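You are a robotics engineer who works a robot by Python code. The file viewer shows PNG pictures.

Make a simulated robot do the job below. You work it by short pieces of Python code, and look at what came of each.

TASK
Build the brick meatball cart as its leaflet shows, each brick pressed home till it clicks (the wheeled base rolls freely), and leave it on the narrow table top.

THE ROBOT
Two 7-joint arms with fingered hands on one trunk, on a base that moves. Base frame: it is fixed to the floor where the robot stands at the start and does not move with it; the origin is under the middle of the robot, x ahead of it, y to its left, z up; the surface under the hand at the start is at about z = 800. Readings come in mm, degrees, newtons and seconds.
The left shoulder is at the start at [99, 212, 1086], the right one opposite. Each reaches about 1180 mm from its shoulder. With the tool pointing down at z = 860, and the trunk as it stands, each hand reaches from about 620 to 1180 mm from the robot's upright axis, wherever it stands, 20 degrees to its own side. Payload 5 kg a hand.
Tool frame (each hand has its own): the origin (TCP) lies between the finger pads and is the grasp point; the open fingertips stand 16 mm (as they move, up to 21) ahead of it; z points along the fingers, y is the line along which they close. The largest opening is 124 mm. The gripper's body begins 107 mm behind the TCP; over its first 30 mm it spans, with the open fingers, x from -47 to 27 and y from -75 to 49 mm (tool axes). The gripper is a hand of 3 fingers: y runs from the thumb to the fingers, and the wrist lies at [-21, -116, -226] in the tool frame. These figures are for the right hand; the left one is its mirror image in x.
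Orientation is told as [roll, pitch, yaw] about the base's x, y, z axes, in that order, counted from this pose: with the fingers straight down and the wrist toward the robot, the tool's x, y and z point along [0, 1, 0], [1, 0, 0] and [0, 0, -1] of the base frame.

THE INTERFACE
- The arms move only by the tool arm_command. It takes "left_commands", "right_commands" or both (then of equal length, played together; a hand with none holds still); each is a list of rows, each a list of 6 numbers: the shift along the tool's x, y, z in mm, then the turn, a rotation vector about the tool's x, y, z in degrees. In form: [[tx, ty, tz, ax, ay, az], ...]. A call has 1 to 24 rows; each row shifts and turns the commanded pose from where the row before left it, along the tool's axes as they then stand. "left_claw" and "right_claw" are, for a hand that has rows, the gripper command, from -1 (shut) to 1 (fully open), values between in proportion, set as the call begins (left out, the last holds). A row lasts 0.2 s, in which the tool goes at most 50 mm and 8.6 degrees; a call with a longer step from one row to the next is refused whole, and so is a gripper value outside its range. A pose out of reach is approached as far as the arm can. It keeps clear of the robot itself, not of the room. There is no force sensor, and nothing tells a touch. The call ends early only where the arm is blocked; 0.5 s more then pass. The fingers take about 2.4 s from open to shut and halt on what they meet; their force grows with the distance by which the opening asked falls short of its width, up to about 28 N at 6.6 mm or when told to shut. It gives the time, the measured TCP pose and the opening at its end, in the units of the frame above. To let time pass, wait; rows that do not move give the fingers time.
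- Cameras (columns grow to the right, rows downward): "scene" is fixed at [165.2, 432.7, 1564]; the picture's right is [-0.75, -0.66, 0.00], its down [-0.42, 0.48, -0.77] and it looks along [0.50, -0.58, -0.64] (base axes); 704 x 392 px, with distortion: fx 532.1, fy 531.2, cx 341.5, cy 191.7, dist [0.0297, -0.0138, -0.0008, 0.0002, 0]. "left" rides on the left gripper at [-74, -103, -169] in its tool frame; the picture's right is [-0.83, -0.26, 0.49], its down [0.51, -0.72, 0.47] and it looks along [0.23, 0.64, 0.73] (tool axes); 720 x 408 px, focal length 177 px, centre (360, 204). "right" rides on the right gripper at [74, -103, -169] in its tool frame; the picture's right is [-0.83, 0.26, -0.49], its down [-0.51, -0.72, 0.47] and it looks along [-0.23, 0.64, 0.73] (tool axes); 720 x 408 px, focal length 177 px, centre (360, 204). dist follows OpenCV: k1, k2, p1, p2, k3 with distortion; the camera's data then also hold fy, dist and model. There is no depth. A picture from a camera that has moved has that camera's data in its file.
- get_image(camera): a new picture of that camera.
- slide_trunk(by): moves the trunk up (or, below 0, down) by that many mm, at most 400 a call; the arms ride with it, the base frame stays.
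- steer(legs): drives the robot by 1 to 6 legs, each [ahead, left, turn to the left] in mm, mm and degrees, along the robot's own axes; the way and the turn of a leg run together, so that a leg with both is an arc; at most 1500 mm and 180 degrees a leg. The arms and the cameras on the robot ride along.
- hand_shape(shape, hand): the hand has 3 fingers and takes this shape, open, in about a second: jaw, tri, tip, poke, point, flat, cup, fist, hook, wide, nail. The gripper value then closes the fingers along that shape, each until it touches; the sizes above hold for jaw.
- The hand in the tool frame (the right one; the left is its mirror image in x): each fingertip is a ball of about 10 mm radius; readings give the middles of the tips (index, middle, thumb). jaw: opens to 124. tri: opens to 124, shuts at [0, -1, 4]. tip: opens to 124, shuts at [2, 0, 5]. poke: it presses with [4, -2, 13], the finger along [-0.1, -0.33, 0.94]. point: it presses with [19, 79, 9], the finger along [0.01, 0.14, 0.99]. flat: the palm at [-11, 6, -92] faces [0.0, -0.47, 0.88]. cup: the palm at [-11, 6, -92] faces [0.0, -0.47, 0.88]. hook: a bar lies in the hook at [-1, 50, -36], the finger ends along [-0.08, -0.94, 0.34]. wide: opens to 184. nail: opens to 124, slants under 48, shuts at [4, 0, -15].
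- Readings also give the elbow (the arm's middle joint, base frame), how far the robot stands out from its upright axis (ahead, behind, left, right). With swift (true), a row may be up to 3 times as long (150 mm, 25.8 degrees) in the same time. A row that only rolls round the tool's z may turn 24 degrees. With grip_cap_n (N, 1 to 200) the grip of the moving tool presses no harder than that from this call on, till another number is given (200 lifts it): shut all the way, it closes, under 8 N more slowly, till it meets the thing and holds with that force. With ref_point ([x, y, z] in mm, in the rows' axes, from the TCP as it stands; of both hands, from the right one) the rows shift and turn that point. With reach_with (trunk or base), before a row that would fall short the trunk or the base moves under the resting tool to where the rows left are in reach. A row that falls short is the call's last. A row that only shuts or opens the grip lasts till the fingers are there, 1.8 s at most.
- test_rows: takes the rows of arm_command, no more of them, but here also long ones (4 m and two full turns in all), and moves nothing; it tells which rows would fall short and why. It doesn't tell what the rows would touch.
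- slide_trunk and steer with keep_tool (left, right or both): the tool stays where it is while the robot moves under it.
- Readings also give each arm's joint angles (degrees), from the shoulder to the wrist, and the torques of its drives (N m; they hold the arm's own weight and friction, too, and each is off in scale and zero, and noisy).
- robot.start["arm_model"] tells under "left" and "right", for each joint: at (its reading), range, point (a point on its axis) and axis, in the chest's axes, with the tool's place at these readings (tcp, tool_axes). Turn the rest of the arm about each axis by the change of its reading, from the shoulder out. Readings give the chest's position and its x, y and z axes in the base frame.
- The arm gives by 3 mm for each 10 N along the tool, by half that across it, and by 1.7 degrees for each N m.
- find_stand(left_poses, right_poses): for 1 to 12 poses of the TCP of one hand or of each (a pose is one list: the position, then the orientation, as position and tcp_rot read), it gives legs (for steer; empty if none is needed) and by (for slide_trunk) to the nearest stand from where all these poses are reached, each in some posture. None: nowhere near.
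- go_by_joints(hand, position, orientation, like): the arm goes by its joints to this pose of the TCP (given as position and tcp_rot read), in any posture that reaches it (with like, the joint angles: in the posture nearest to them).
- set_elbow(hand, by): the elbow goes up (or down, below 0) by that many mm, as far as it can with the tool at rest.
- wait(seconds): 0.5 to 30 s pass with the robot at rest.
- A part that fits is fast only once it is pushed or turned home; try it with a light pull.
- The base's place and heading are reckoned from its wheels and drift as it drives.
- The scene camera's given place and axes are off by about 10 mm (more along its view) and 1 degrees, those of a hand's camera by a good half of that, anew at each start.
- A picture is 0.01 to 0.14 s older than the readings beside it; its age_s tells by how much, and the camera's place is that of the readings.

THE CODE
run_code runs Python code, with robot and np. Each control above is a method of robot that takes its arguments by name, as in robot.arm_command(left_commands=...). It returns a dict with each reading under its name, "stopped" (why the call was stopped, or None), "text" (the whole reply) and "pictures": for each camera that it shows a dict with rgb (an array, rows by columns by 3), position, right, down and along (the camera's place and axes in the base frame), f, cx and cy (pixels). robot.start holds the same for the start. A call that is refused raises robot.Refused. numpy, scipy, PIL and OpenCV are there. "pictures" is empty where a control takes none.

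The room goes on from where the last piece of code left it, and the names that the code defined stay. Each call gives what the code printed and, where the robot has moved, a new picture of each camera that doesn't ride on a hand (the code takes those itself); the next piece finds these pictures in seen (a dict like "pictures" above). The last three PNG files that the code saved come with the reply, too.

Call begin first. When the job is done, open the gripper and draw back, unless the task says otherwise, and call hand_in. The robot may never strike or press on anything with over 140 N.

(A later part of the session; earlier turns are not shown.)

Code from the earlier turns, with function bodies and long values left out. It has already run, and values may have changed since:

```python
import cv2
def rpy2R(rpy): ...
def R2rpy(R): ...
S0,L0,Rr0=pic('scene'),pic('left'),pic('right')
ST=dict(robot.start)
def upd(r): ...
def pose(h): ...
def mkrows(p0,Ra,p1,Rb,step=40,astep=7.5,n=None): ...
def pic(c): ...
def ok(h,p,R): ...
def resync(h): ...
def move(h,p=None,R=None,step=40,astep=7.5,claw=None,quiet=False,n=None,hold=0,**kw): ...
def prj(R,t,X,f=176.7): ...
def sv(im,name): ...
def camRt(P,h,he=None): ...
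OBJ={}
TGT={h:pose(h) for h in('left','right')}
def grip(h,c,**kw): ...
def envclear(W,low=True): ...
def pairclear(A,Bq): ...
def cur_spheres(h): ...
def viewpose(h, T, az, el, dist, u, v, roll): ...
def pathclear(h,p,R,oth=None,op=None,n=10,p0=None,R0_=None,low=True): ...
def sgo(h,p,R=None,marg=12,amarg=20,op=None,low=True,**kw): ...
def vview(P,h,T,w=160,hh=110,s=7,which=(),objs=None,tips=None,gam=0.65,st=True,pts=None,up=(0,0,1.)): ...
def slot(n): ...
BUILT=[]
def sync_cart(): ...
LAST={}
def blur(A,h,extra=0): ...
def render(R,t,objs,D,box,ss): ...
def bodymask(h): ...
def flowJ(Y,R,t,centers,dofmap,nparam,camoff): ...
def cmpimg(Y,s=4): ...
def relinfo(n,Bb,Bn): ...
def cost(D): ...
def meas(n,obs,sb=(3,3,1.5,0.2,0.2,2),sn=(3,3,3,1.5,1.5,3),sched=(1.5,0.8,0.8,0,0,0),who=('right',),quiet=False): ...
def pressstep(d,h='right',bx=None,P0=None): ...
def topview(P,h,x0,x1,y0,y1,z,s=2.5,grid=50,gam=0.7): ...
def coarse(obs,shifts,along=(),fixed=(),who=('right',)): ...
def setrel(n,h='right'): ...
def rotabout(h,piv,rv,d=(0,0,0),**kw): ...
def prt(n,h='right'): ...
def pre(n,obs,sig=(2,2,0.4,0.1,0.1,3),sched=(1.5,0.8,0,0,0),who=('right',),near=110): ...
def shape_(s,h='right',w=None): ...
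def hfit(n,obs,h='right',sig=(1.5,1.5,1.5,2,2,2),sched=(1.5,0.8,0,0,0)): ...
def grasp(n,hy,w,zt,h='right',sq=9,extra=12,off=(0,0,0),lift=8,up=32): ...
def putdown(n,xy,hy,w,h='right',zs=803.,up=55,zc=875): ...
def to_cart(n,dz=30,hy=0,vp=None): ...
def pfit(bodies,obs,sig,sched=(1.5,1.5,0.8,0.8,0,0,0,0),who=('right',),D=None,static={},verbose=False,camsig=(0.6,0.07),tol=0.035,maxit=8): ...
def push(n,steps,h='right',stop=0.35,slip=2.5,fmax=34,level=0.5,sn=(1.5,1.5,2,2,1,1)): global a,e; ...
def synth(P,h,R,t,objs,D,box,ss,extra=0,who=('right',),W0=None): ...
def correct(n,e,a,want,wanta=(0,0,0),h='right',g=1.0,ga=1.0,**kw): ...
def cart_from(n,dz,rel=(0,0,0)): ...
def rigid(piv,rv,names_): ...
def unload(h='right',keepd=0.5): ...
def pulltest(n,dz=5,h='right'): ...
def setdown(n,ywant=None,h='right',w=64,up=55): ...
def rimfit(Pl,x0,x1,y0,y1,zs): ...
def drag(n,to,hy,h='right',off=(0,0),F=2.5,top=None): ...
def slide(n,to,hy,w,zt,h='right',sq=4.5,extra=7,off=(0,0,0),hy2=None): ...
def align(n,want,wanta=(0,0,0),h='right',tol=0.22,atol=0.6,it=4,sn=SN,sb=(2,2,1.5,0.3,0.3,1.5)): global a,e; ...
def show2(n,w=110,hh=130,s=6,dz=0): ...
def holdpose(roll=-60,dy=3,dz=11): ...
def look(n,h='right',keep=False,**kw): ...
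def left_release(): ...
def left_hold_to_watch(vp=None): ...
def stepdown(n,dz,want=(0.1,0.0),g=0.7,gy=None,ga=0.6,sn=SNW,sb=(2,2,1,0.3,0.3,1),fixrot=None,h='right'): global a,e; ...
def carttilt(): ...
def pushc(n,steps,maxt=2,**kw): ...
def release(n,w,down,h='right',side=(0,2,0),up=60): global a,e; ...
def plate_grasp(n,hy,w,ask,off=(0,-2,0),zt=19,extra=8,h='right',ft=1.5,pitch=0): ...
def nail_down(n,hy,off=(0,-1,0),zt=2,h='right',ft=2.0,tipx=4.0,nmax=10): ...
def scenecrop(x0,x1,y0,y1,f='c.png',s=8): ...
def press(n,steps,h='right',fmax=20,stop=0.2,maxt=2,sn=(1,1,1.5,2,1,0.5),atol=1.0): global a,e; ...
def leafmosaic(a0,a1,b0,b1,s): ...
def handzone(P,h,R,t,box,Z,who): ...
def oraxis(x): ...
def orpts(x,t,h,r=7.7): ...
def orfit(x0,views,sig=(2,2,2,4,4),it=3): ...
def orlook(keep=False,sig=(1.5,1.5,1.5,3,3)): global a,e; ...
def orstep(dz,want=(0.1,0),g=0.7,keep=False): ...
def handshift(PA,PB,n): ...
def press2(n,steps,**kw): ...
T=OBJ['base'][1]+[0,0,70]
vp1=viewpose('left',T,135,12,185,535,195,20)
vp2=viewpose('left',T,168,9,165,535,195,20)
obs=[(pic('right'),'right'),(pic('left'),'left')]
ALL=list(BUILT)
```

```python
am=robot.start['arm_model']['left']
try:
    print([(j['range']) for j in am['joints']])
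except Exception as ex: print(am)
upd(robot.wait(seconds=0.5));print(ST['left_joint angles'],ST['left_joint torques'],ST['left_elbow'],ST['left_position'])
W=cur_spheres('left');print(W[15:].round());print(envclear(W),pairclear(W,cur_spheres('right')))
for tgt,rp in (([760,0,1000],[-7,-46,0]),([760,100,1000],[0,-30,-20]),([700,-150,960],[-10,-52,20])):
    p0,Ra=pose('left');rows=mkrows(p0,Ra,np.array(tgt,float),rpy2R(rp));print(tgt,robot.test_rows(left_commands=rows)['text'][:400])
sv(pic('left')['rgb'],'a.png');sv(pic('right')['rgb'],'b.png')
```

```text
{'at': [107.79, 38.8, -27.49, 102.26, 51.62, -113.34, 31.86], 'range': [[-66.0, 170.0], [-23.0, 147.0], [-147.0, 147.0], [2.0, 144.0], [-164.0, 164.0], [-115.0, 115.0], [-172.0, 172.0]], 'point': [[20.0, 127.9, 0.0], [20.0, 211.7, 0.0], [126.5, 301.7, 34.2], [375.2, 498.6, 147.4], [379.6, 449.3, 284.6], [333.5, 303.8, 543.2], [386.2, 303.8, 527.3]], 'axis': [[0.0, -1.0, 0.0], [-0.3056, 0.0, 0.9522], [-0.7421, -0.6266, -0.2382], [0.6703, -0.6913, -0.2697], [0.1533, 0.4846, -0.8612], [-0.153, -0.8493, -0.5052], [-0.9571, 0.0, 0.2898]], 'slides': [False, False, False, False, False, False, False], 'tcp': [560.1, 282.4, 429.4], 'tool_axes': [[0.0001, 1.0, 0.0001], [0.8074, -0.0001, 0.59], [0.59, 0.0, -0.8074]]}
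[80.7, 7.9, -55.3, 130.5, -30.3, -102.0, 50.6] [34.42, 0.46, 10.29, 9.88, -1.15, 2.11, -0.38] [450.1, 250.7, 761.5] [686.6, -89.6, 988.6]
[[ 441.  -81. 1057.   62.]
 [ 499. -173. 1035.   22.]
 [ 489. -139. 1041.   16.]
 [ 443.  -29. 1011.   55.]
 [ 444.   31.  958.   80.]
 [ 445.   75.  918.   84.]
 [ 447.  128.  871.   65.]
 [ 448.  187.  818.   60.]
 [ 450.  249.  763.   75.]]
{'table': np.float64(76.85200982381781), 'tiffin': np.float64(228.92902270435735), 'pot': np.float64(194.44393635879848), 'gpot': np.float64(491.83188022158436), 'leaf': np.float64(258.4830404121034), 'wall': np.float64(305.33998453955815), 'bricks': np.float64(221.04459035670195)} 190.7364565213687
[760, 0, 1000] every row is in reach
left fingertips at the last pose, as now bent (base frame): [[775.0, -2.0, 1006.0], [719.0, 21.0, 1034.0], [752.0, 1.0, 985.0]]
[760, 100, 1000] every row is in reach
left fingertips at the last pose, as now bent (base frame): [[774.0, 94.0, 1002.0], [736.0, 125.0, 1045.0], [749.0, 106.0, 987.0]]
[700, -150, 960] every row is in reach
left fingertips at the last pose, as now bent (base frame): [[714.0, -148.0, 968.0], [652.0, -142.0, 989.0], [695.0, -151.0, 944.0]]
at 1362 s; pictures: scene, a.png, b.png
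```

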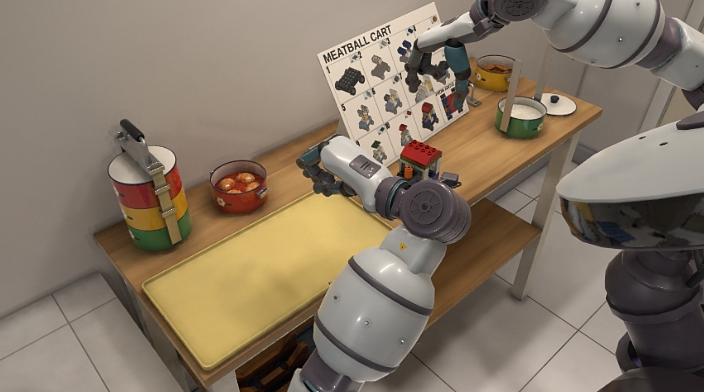

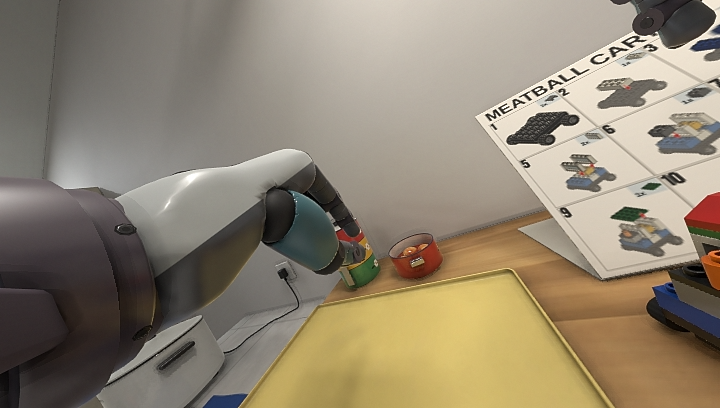

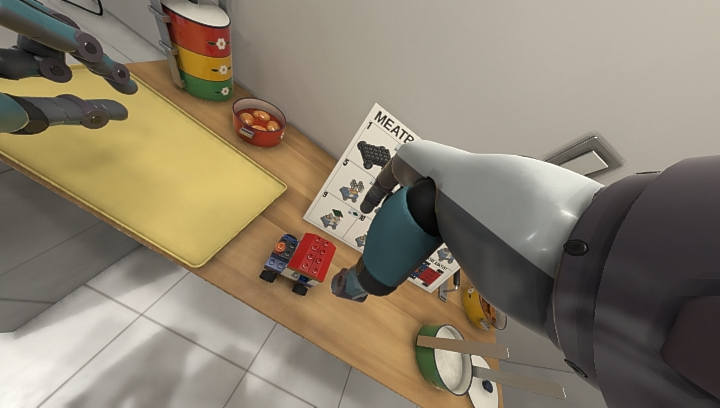

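```python
p0,Ra=pose('left');TGT['left']=(p0,Ra)
def lstep(p,rp):
    move('left',p,rp,step=12,astep=3,quiet=True);TGT['left']=(np.array(p,float),rpy2R(rp));W=cur_spheres('left')
    print(ST['left_position'],ST['left_joint angles'],ST['left_joint torques'],ST['left_elbow'],{k:round(float(v)) for k,v in envclear(W).items()})
lstep([715,-90,985],[-6.7,-46.5,6])
lstep([745,-85,985],[-5,-45,-4])
```

```text
STOPPED: stopped in row 3 (left hand): the arm was blocked; the commanded pose is now the measured one
t: 1363.5
left_position: [704.6, -104.2, 998.9]
left_tcp_rot: [-6.5, -46.5, 6.5]
left_opening: 9.1
left_shape: tip
left_fingertips: [[-2.9, 15.1, 4.0], [13.3, -3.2, -55.8], [-0.3, -16.0, 4.5]]
left_joint angles: [81.6, 7.1, -53.7, 128.4, -27.4, -98.7, 49.8]
left_joint torques: [33.88, -4.93, 11.97, 9.57, -1.33, 2.18, -0.41]
left_elbow: [453.5, 240.1, 763.9]
right_position: [648.2, -400.3, 1038.7]
right_tcp_rot: [0.1, 0.0, -0.3]
right_opening: 83.4
right_shape: tip
right_fingertips: [[0.5, 50.6, 5.1], [-13.1, -3.2, -56.4], [0.8, -51.5, 4.0]]
right_joint angles: [120.7, 79.5, -59.5, 121.5, 77.9, -84.1, 40.8]
right_joint torques: [27.87, 2.66, 14.7, -1.09, -0.91, 0.9, 0.24]
right_elbow: [213.3, -675.4, 1091.7]
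left joints allow a turn about the tool's z of: [300.0, -70.0]
trunk travel left (down, up): [-275.0, 288.0]
robot x, y, heading: [1.1, -0.5, -0.3]
stands out: [732.0, 297.0, 337.0, 763.0]
chest position: [82.5, -0.8, 1099.2]
chest axes: [[0.8077, -0.0023, -0.5897], [0.0031, 1.0, 0.0004], [0.5897, -0.0021, 0.8077]]
stopped in row 3 (left hand): the arm was blocked; the commanded pose is now the measured one
Traceback (most recent call last):
  File "code190", line 5, in <module>
    lstep([715,-90,985],[-6.7,-46.5,6])
    ~~~~~^^^^^^^^^^^^^^^^^^^^^^^^^^^^^^
  File "code190", line 3, in lstep
    move('left',p,rp,step=12,astep=3,quiet=True);TGT['left']=(np.array(p,float),rpy2R(rp));W=cur_spheres('left')
    ~~~~^^^^^^^^^^^^^^^^^^^^^^^^^^^^^^^^^^^^^^^^
  File "code15", line 14, in move
    resync(h);print(r['text']);raise RuntimeError('stopped')
                               ^^^^^^^^^^^^^^^^^^^^^^^^^^^^^
RuntimeError: stopped
at 1363 s; pictures: scene
```

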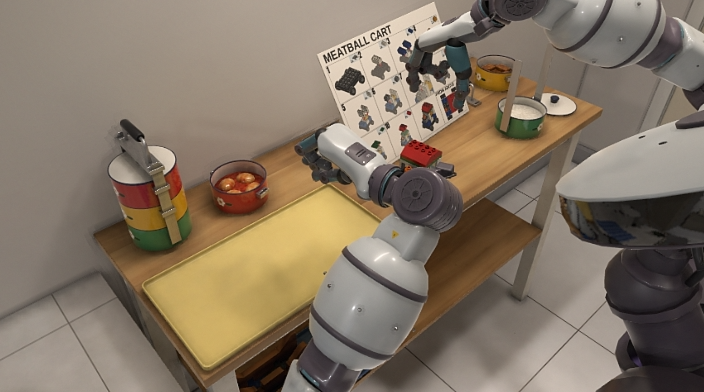

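```python
p0,Ra=pose('left');TGT['left']=(p0,Ra)
upd(robot.wait(seconds=0.5));print(ST['left_joint torques'],ST['left_elbow'],ST['left_position'])
sgo('right',[660,-400,1080],[0,0,85],it=0,step=20,astep=5);P=pic('right')
R_,t_=camRt(P,'right');uv=prj(R_,t_,np.array([ST['left_elbow'],[611,242,800.]]));print(uv)
im=cv2.resize(P['rgb'],None,fx=2,fy=2,interpolation=cv2.INTER_CUBIC)
for u in uv: cv2.drawMarker(im,(int(u[0]*2),int(u[1]*2)),(0,255,0),cv2.MARKER_CROSS,12,1)
sv(im,'a.png')
```

```text
[33.63, -4.52, 11.09, 9.9, -1.16, 2.02, -0.39] [453.5, 240.1, 763.9] [705.0, -104.5, 998.8]
right at [ 658.38 -399.77 1079.15] [ 0.08 -0.36 85.01] res [-1.62  0.23 -0.85] its 0 cmd-p [0. 0. 0.] open 83.4 q [119.  68. -54.  94. 121. -98. -49.]
[[311.96 114.3 ]
 [347.1  127.63]]
at 1368 s; pictures: scene, a.png
```

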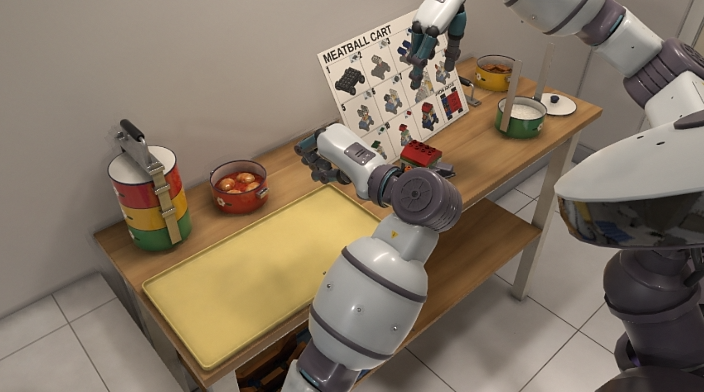

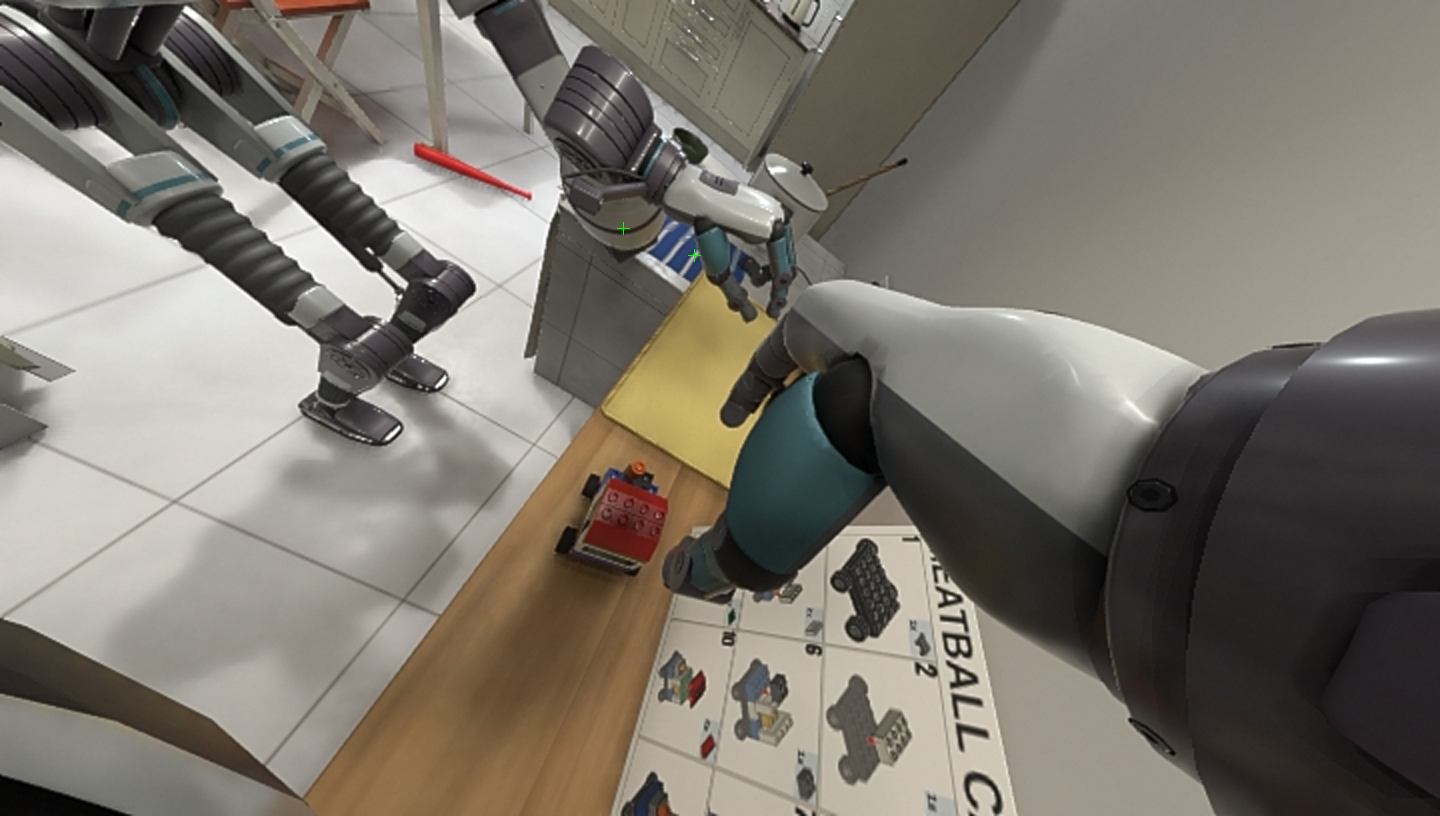

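```python
print(pathclear('left',[668,-175,958],[-12,-54,24]))
lstep([690,-135,980],[-9,-49.5,14])
lstep([668,-175,958],[-12,-54,24])
P=pic('right');R_,t_=camRt(P,'right');uv=prj(R_,t_,np.array([ST['left_elbow']]));print(uv)
sv(cv2.resize(P['rgb'][0:220,200:460],None,fx=4,fy=4,interpolation=cv2.INTER_CUBIC),'a.png')
```

```text
{'table': 64, 'tiffin': 228, 'pot': 188, 'gpot': 376, 'leaf': 195, 'wall': 290, 'bricks': 128, 'arm': 131}
[690.9, -135.4, 979.2] [80.7, 3.3, -60.3, 124.5, -39.4, -101.6, 54.0] [32.05, -8.17, 11.85, 11.27, -1.19, 1.91, -0.48] [451.3, 206.0, 758.1] {'table': 71, 'tiffin': 249, 'pot': 187, 'gpot': 437, 'leaf': 217, 'wall': 296, 'bricks': 174}
[666.2, -175.7, 956.5] [79.6, -1.9, -68.1, 118.1, -53.7, -106.3, 58.5] [30.87, -10.3, 12.26, 11.75, -1.23, 2.06, -0.39] [438.0, 160.4, 748.1] {'table': 75, 'tiffin': 294, 'pot': 204, 'gpot': 376, 'leaf': 195, 'wall': 316, 'bricks': 127}
[[299.95 123.27]]
at 1371 s; pictures: scene, a.png
```

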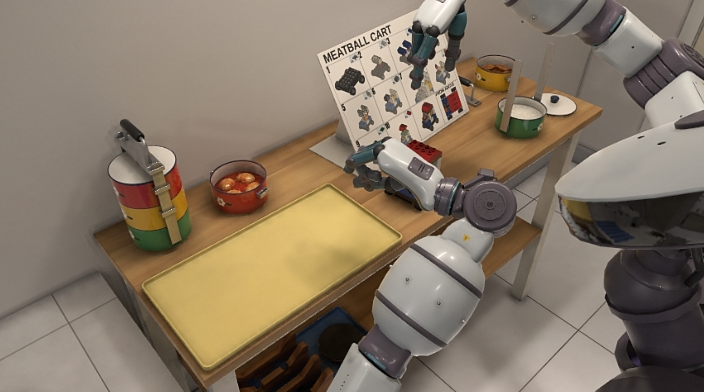

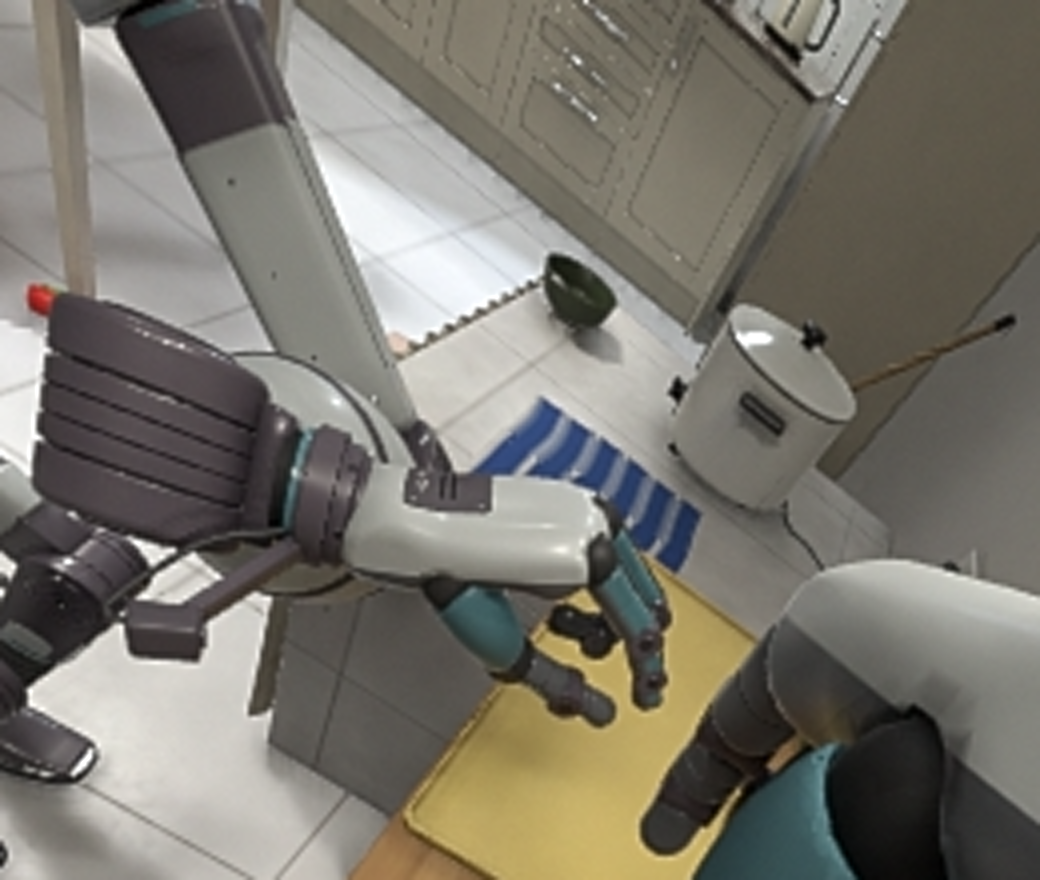

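```python
r=upd(robot.slide_trunk(by=160));print(r['stopped'],ST['left_position'],ST['left_elbow'],ST['right_position'],ST['right_elbow'])
resync('left');resync('right');TGT['left']=pose('left');TGT['right']=pose('right')
grip('left',1);grip('right',1);upd(robot.wait(seconds=3))
print(ST['left_joint torques'],ST['right_joint torques'],pairclear(cur_spheres('left'),cur_spheres('right')))
P=pic('right');sv(cv2.resize(P['rgb'],None,fx=2,fy=2,interpolation=cv2.INTER_CUBIC),'a.png')
S=robot.get_image(camera='scene')['pictures']['scene']['rgb']
sv(np.vstack([cv2.resize(S0['rgb'],None,fx=1.5,fy=1.5),cv2.resize(S,None,fx=1.5,fy=1.5)]),'b.png');scenecrop(370,460,125,220,s=9)
```

```text
None [668.0, -175.9, 1116.6] [214.2, 14.2, 829.4] [659.6, -399.6, 1239.0] [355.3, -591.9, 1159.4]
left open 119.2 [[0.8, 71.6, 2.7], [13.3, -3.2, -55.8], [0.6, -73.0, 2.1]]
right open 119.6 [[-0.2, 70.4, 3.2], [-13.1, -3.2, -56.4], [0.1, -72.4, 1.6]]
[22.62, -19.7, -0.29, 14.97, -0.69, 2.27, -0.53] [41.41, 10.57, 11.12, 5.72, 0.69, 0.53, 0.18] 113.24631784268075
at 1387 s; pictures: scene, a.png, b.png, c.png
```

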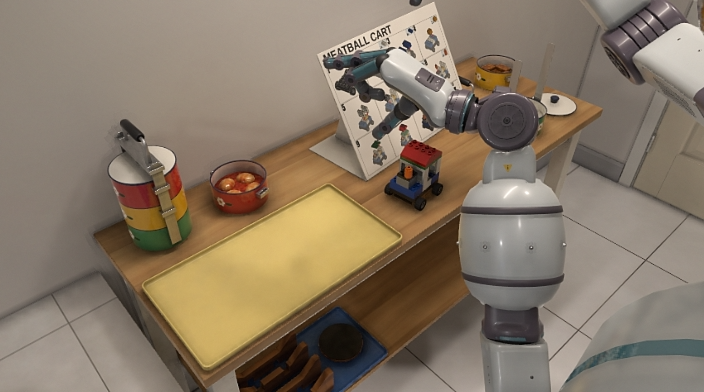

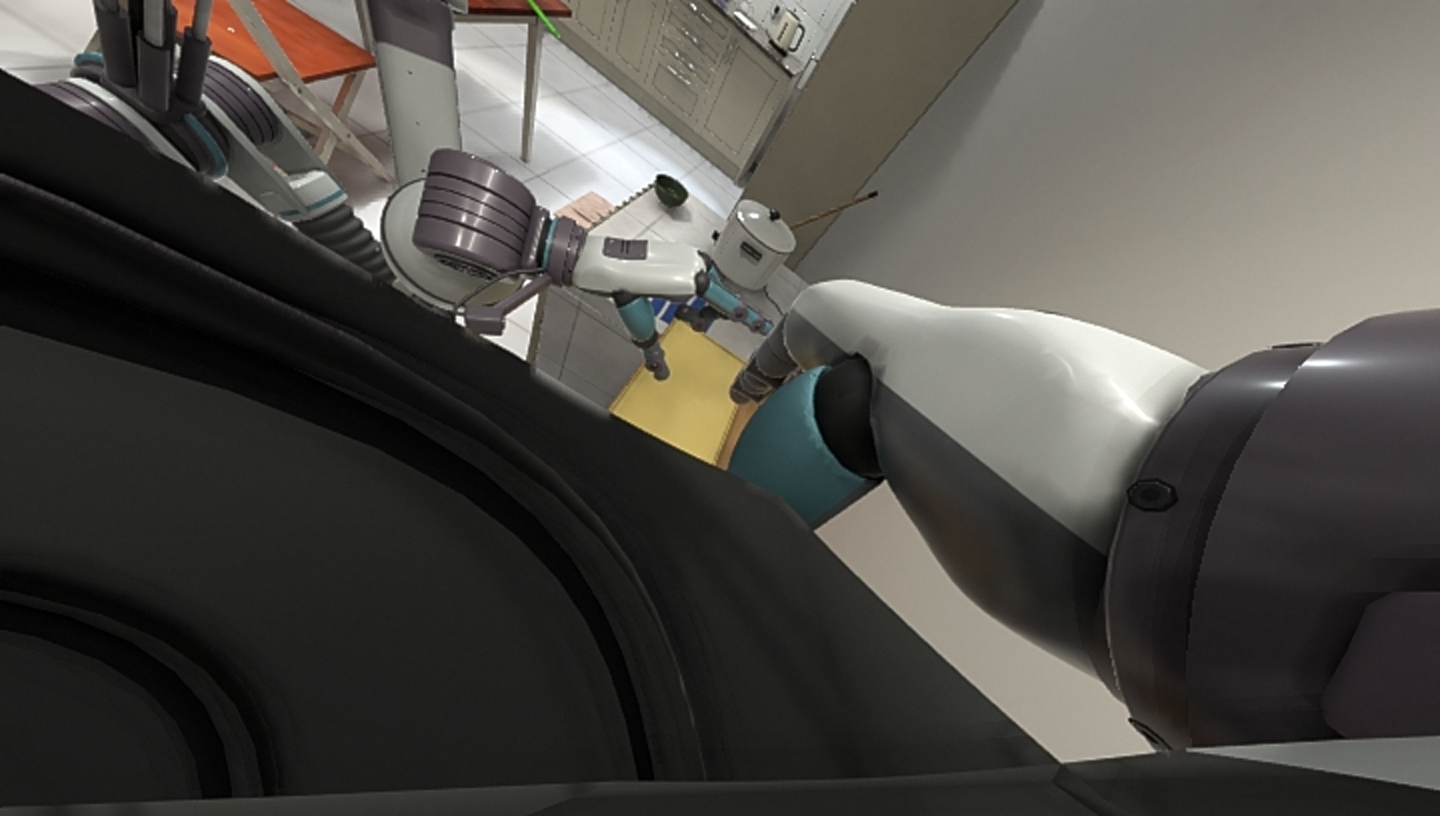

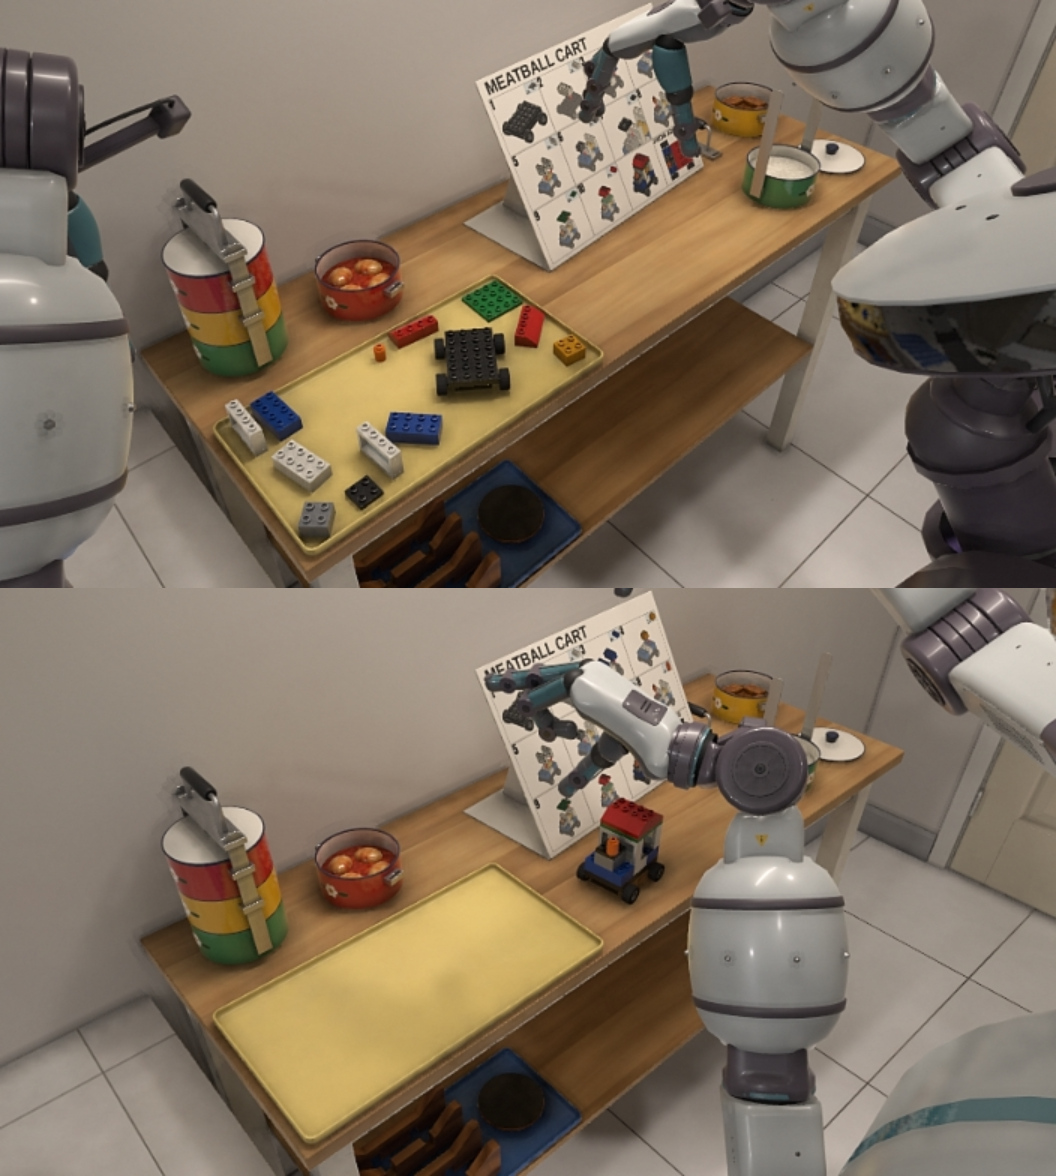

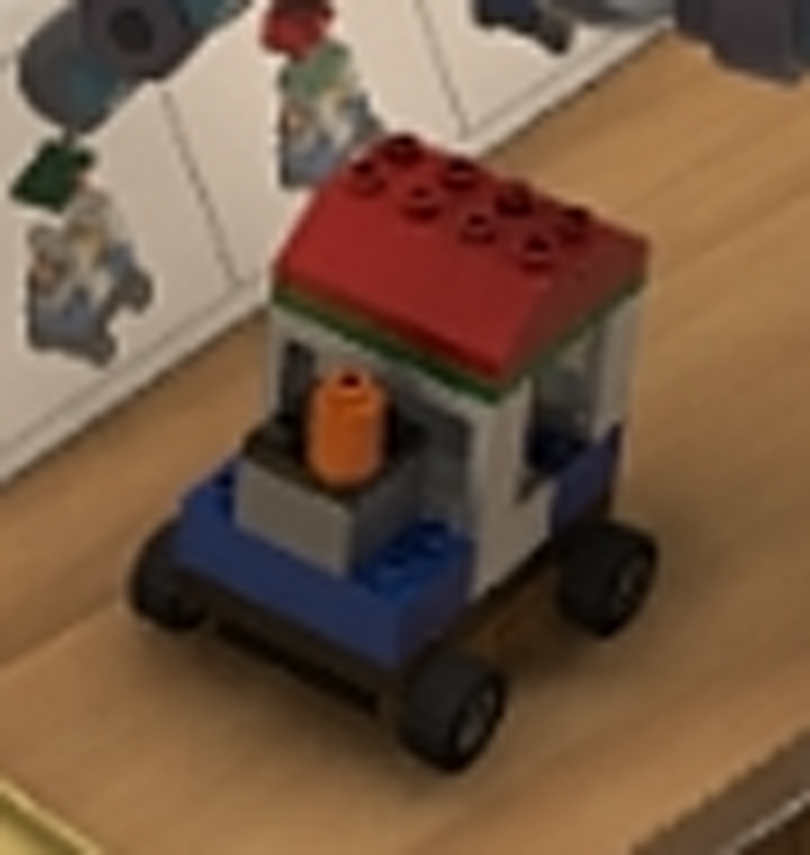

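```python
print(ST['right_joint angles'])
try:
    print(pathclear('right',[690,-430,1200],[0,-15,35]))
    if ok('right',[690,-430,1200],rpy2R([0,-15,35])): move('right',[690,-430,1200],[0,-15,35],step=12,astep=4,quiet=True)
except Exception as ex: print(ex)
upd(robot.wait(seconds=2));print(ST['right_position'],ST['right_joint angles'],ST['right_joint torques'],ST['right_elbow'],ST['left_opening'],ST['right_opening'])
P=pic('right');sv(cv2.resize(P['rgb'],None,fx=1.6,fy=1.6,interpolation=cv2.INTER_CUBIC),'a.png');scenecrop(370,460,125,220,s=7)
```

```text
[95.0, 53.9, -25.2, 88.9, 107.3, -112.7, -44.1]
{'table': 316, 'tiffin': 431, 'pot': 423, 'gpot': 173, 'leaf': 196, 'wall': 209, 'bricks': 256, 'arm': 118}
[687.3, -428.7, 1200.7] [72.1, 72.4, -16.3, 106.4, 94.2, -70.8, -10.0] [30.77, 22.79, 14.21, 3.4, 0.2, 1.39, 0.28] [202.6, -664.6, 1159.1] 119.2 119.6
at 1392 s; pictures: scene, a.png, c.png
```

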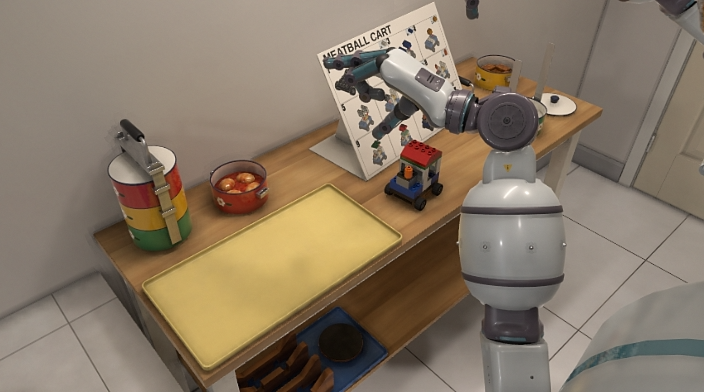

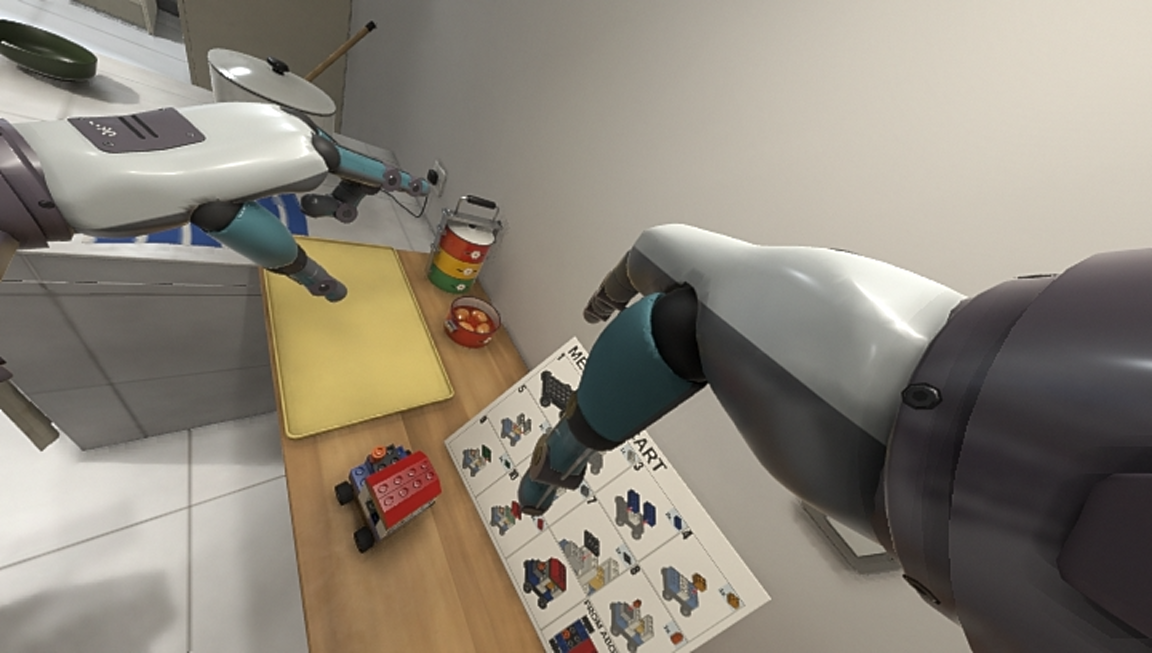

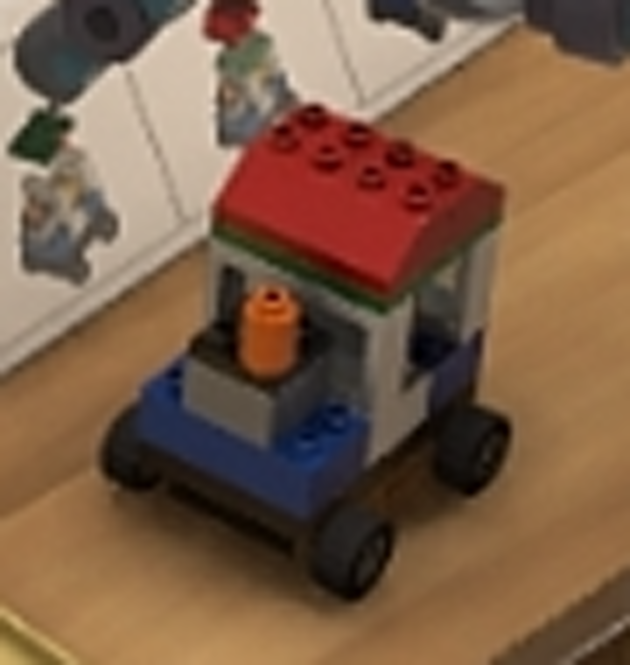

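Request:
hand_in()

```text
Handed in.
```

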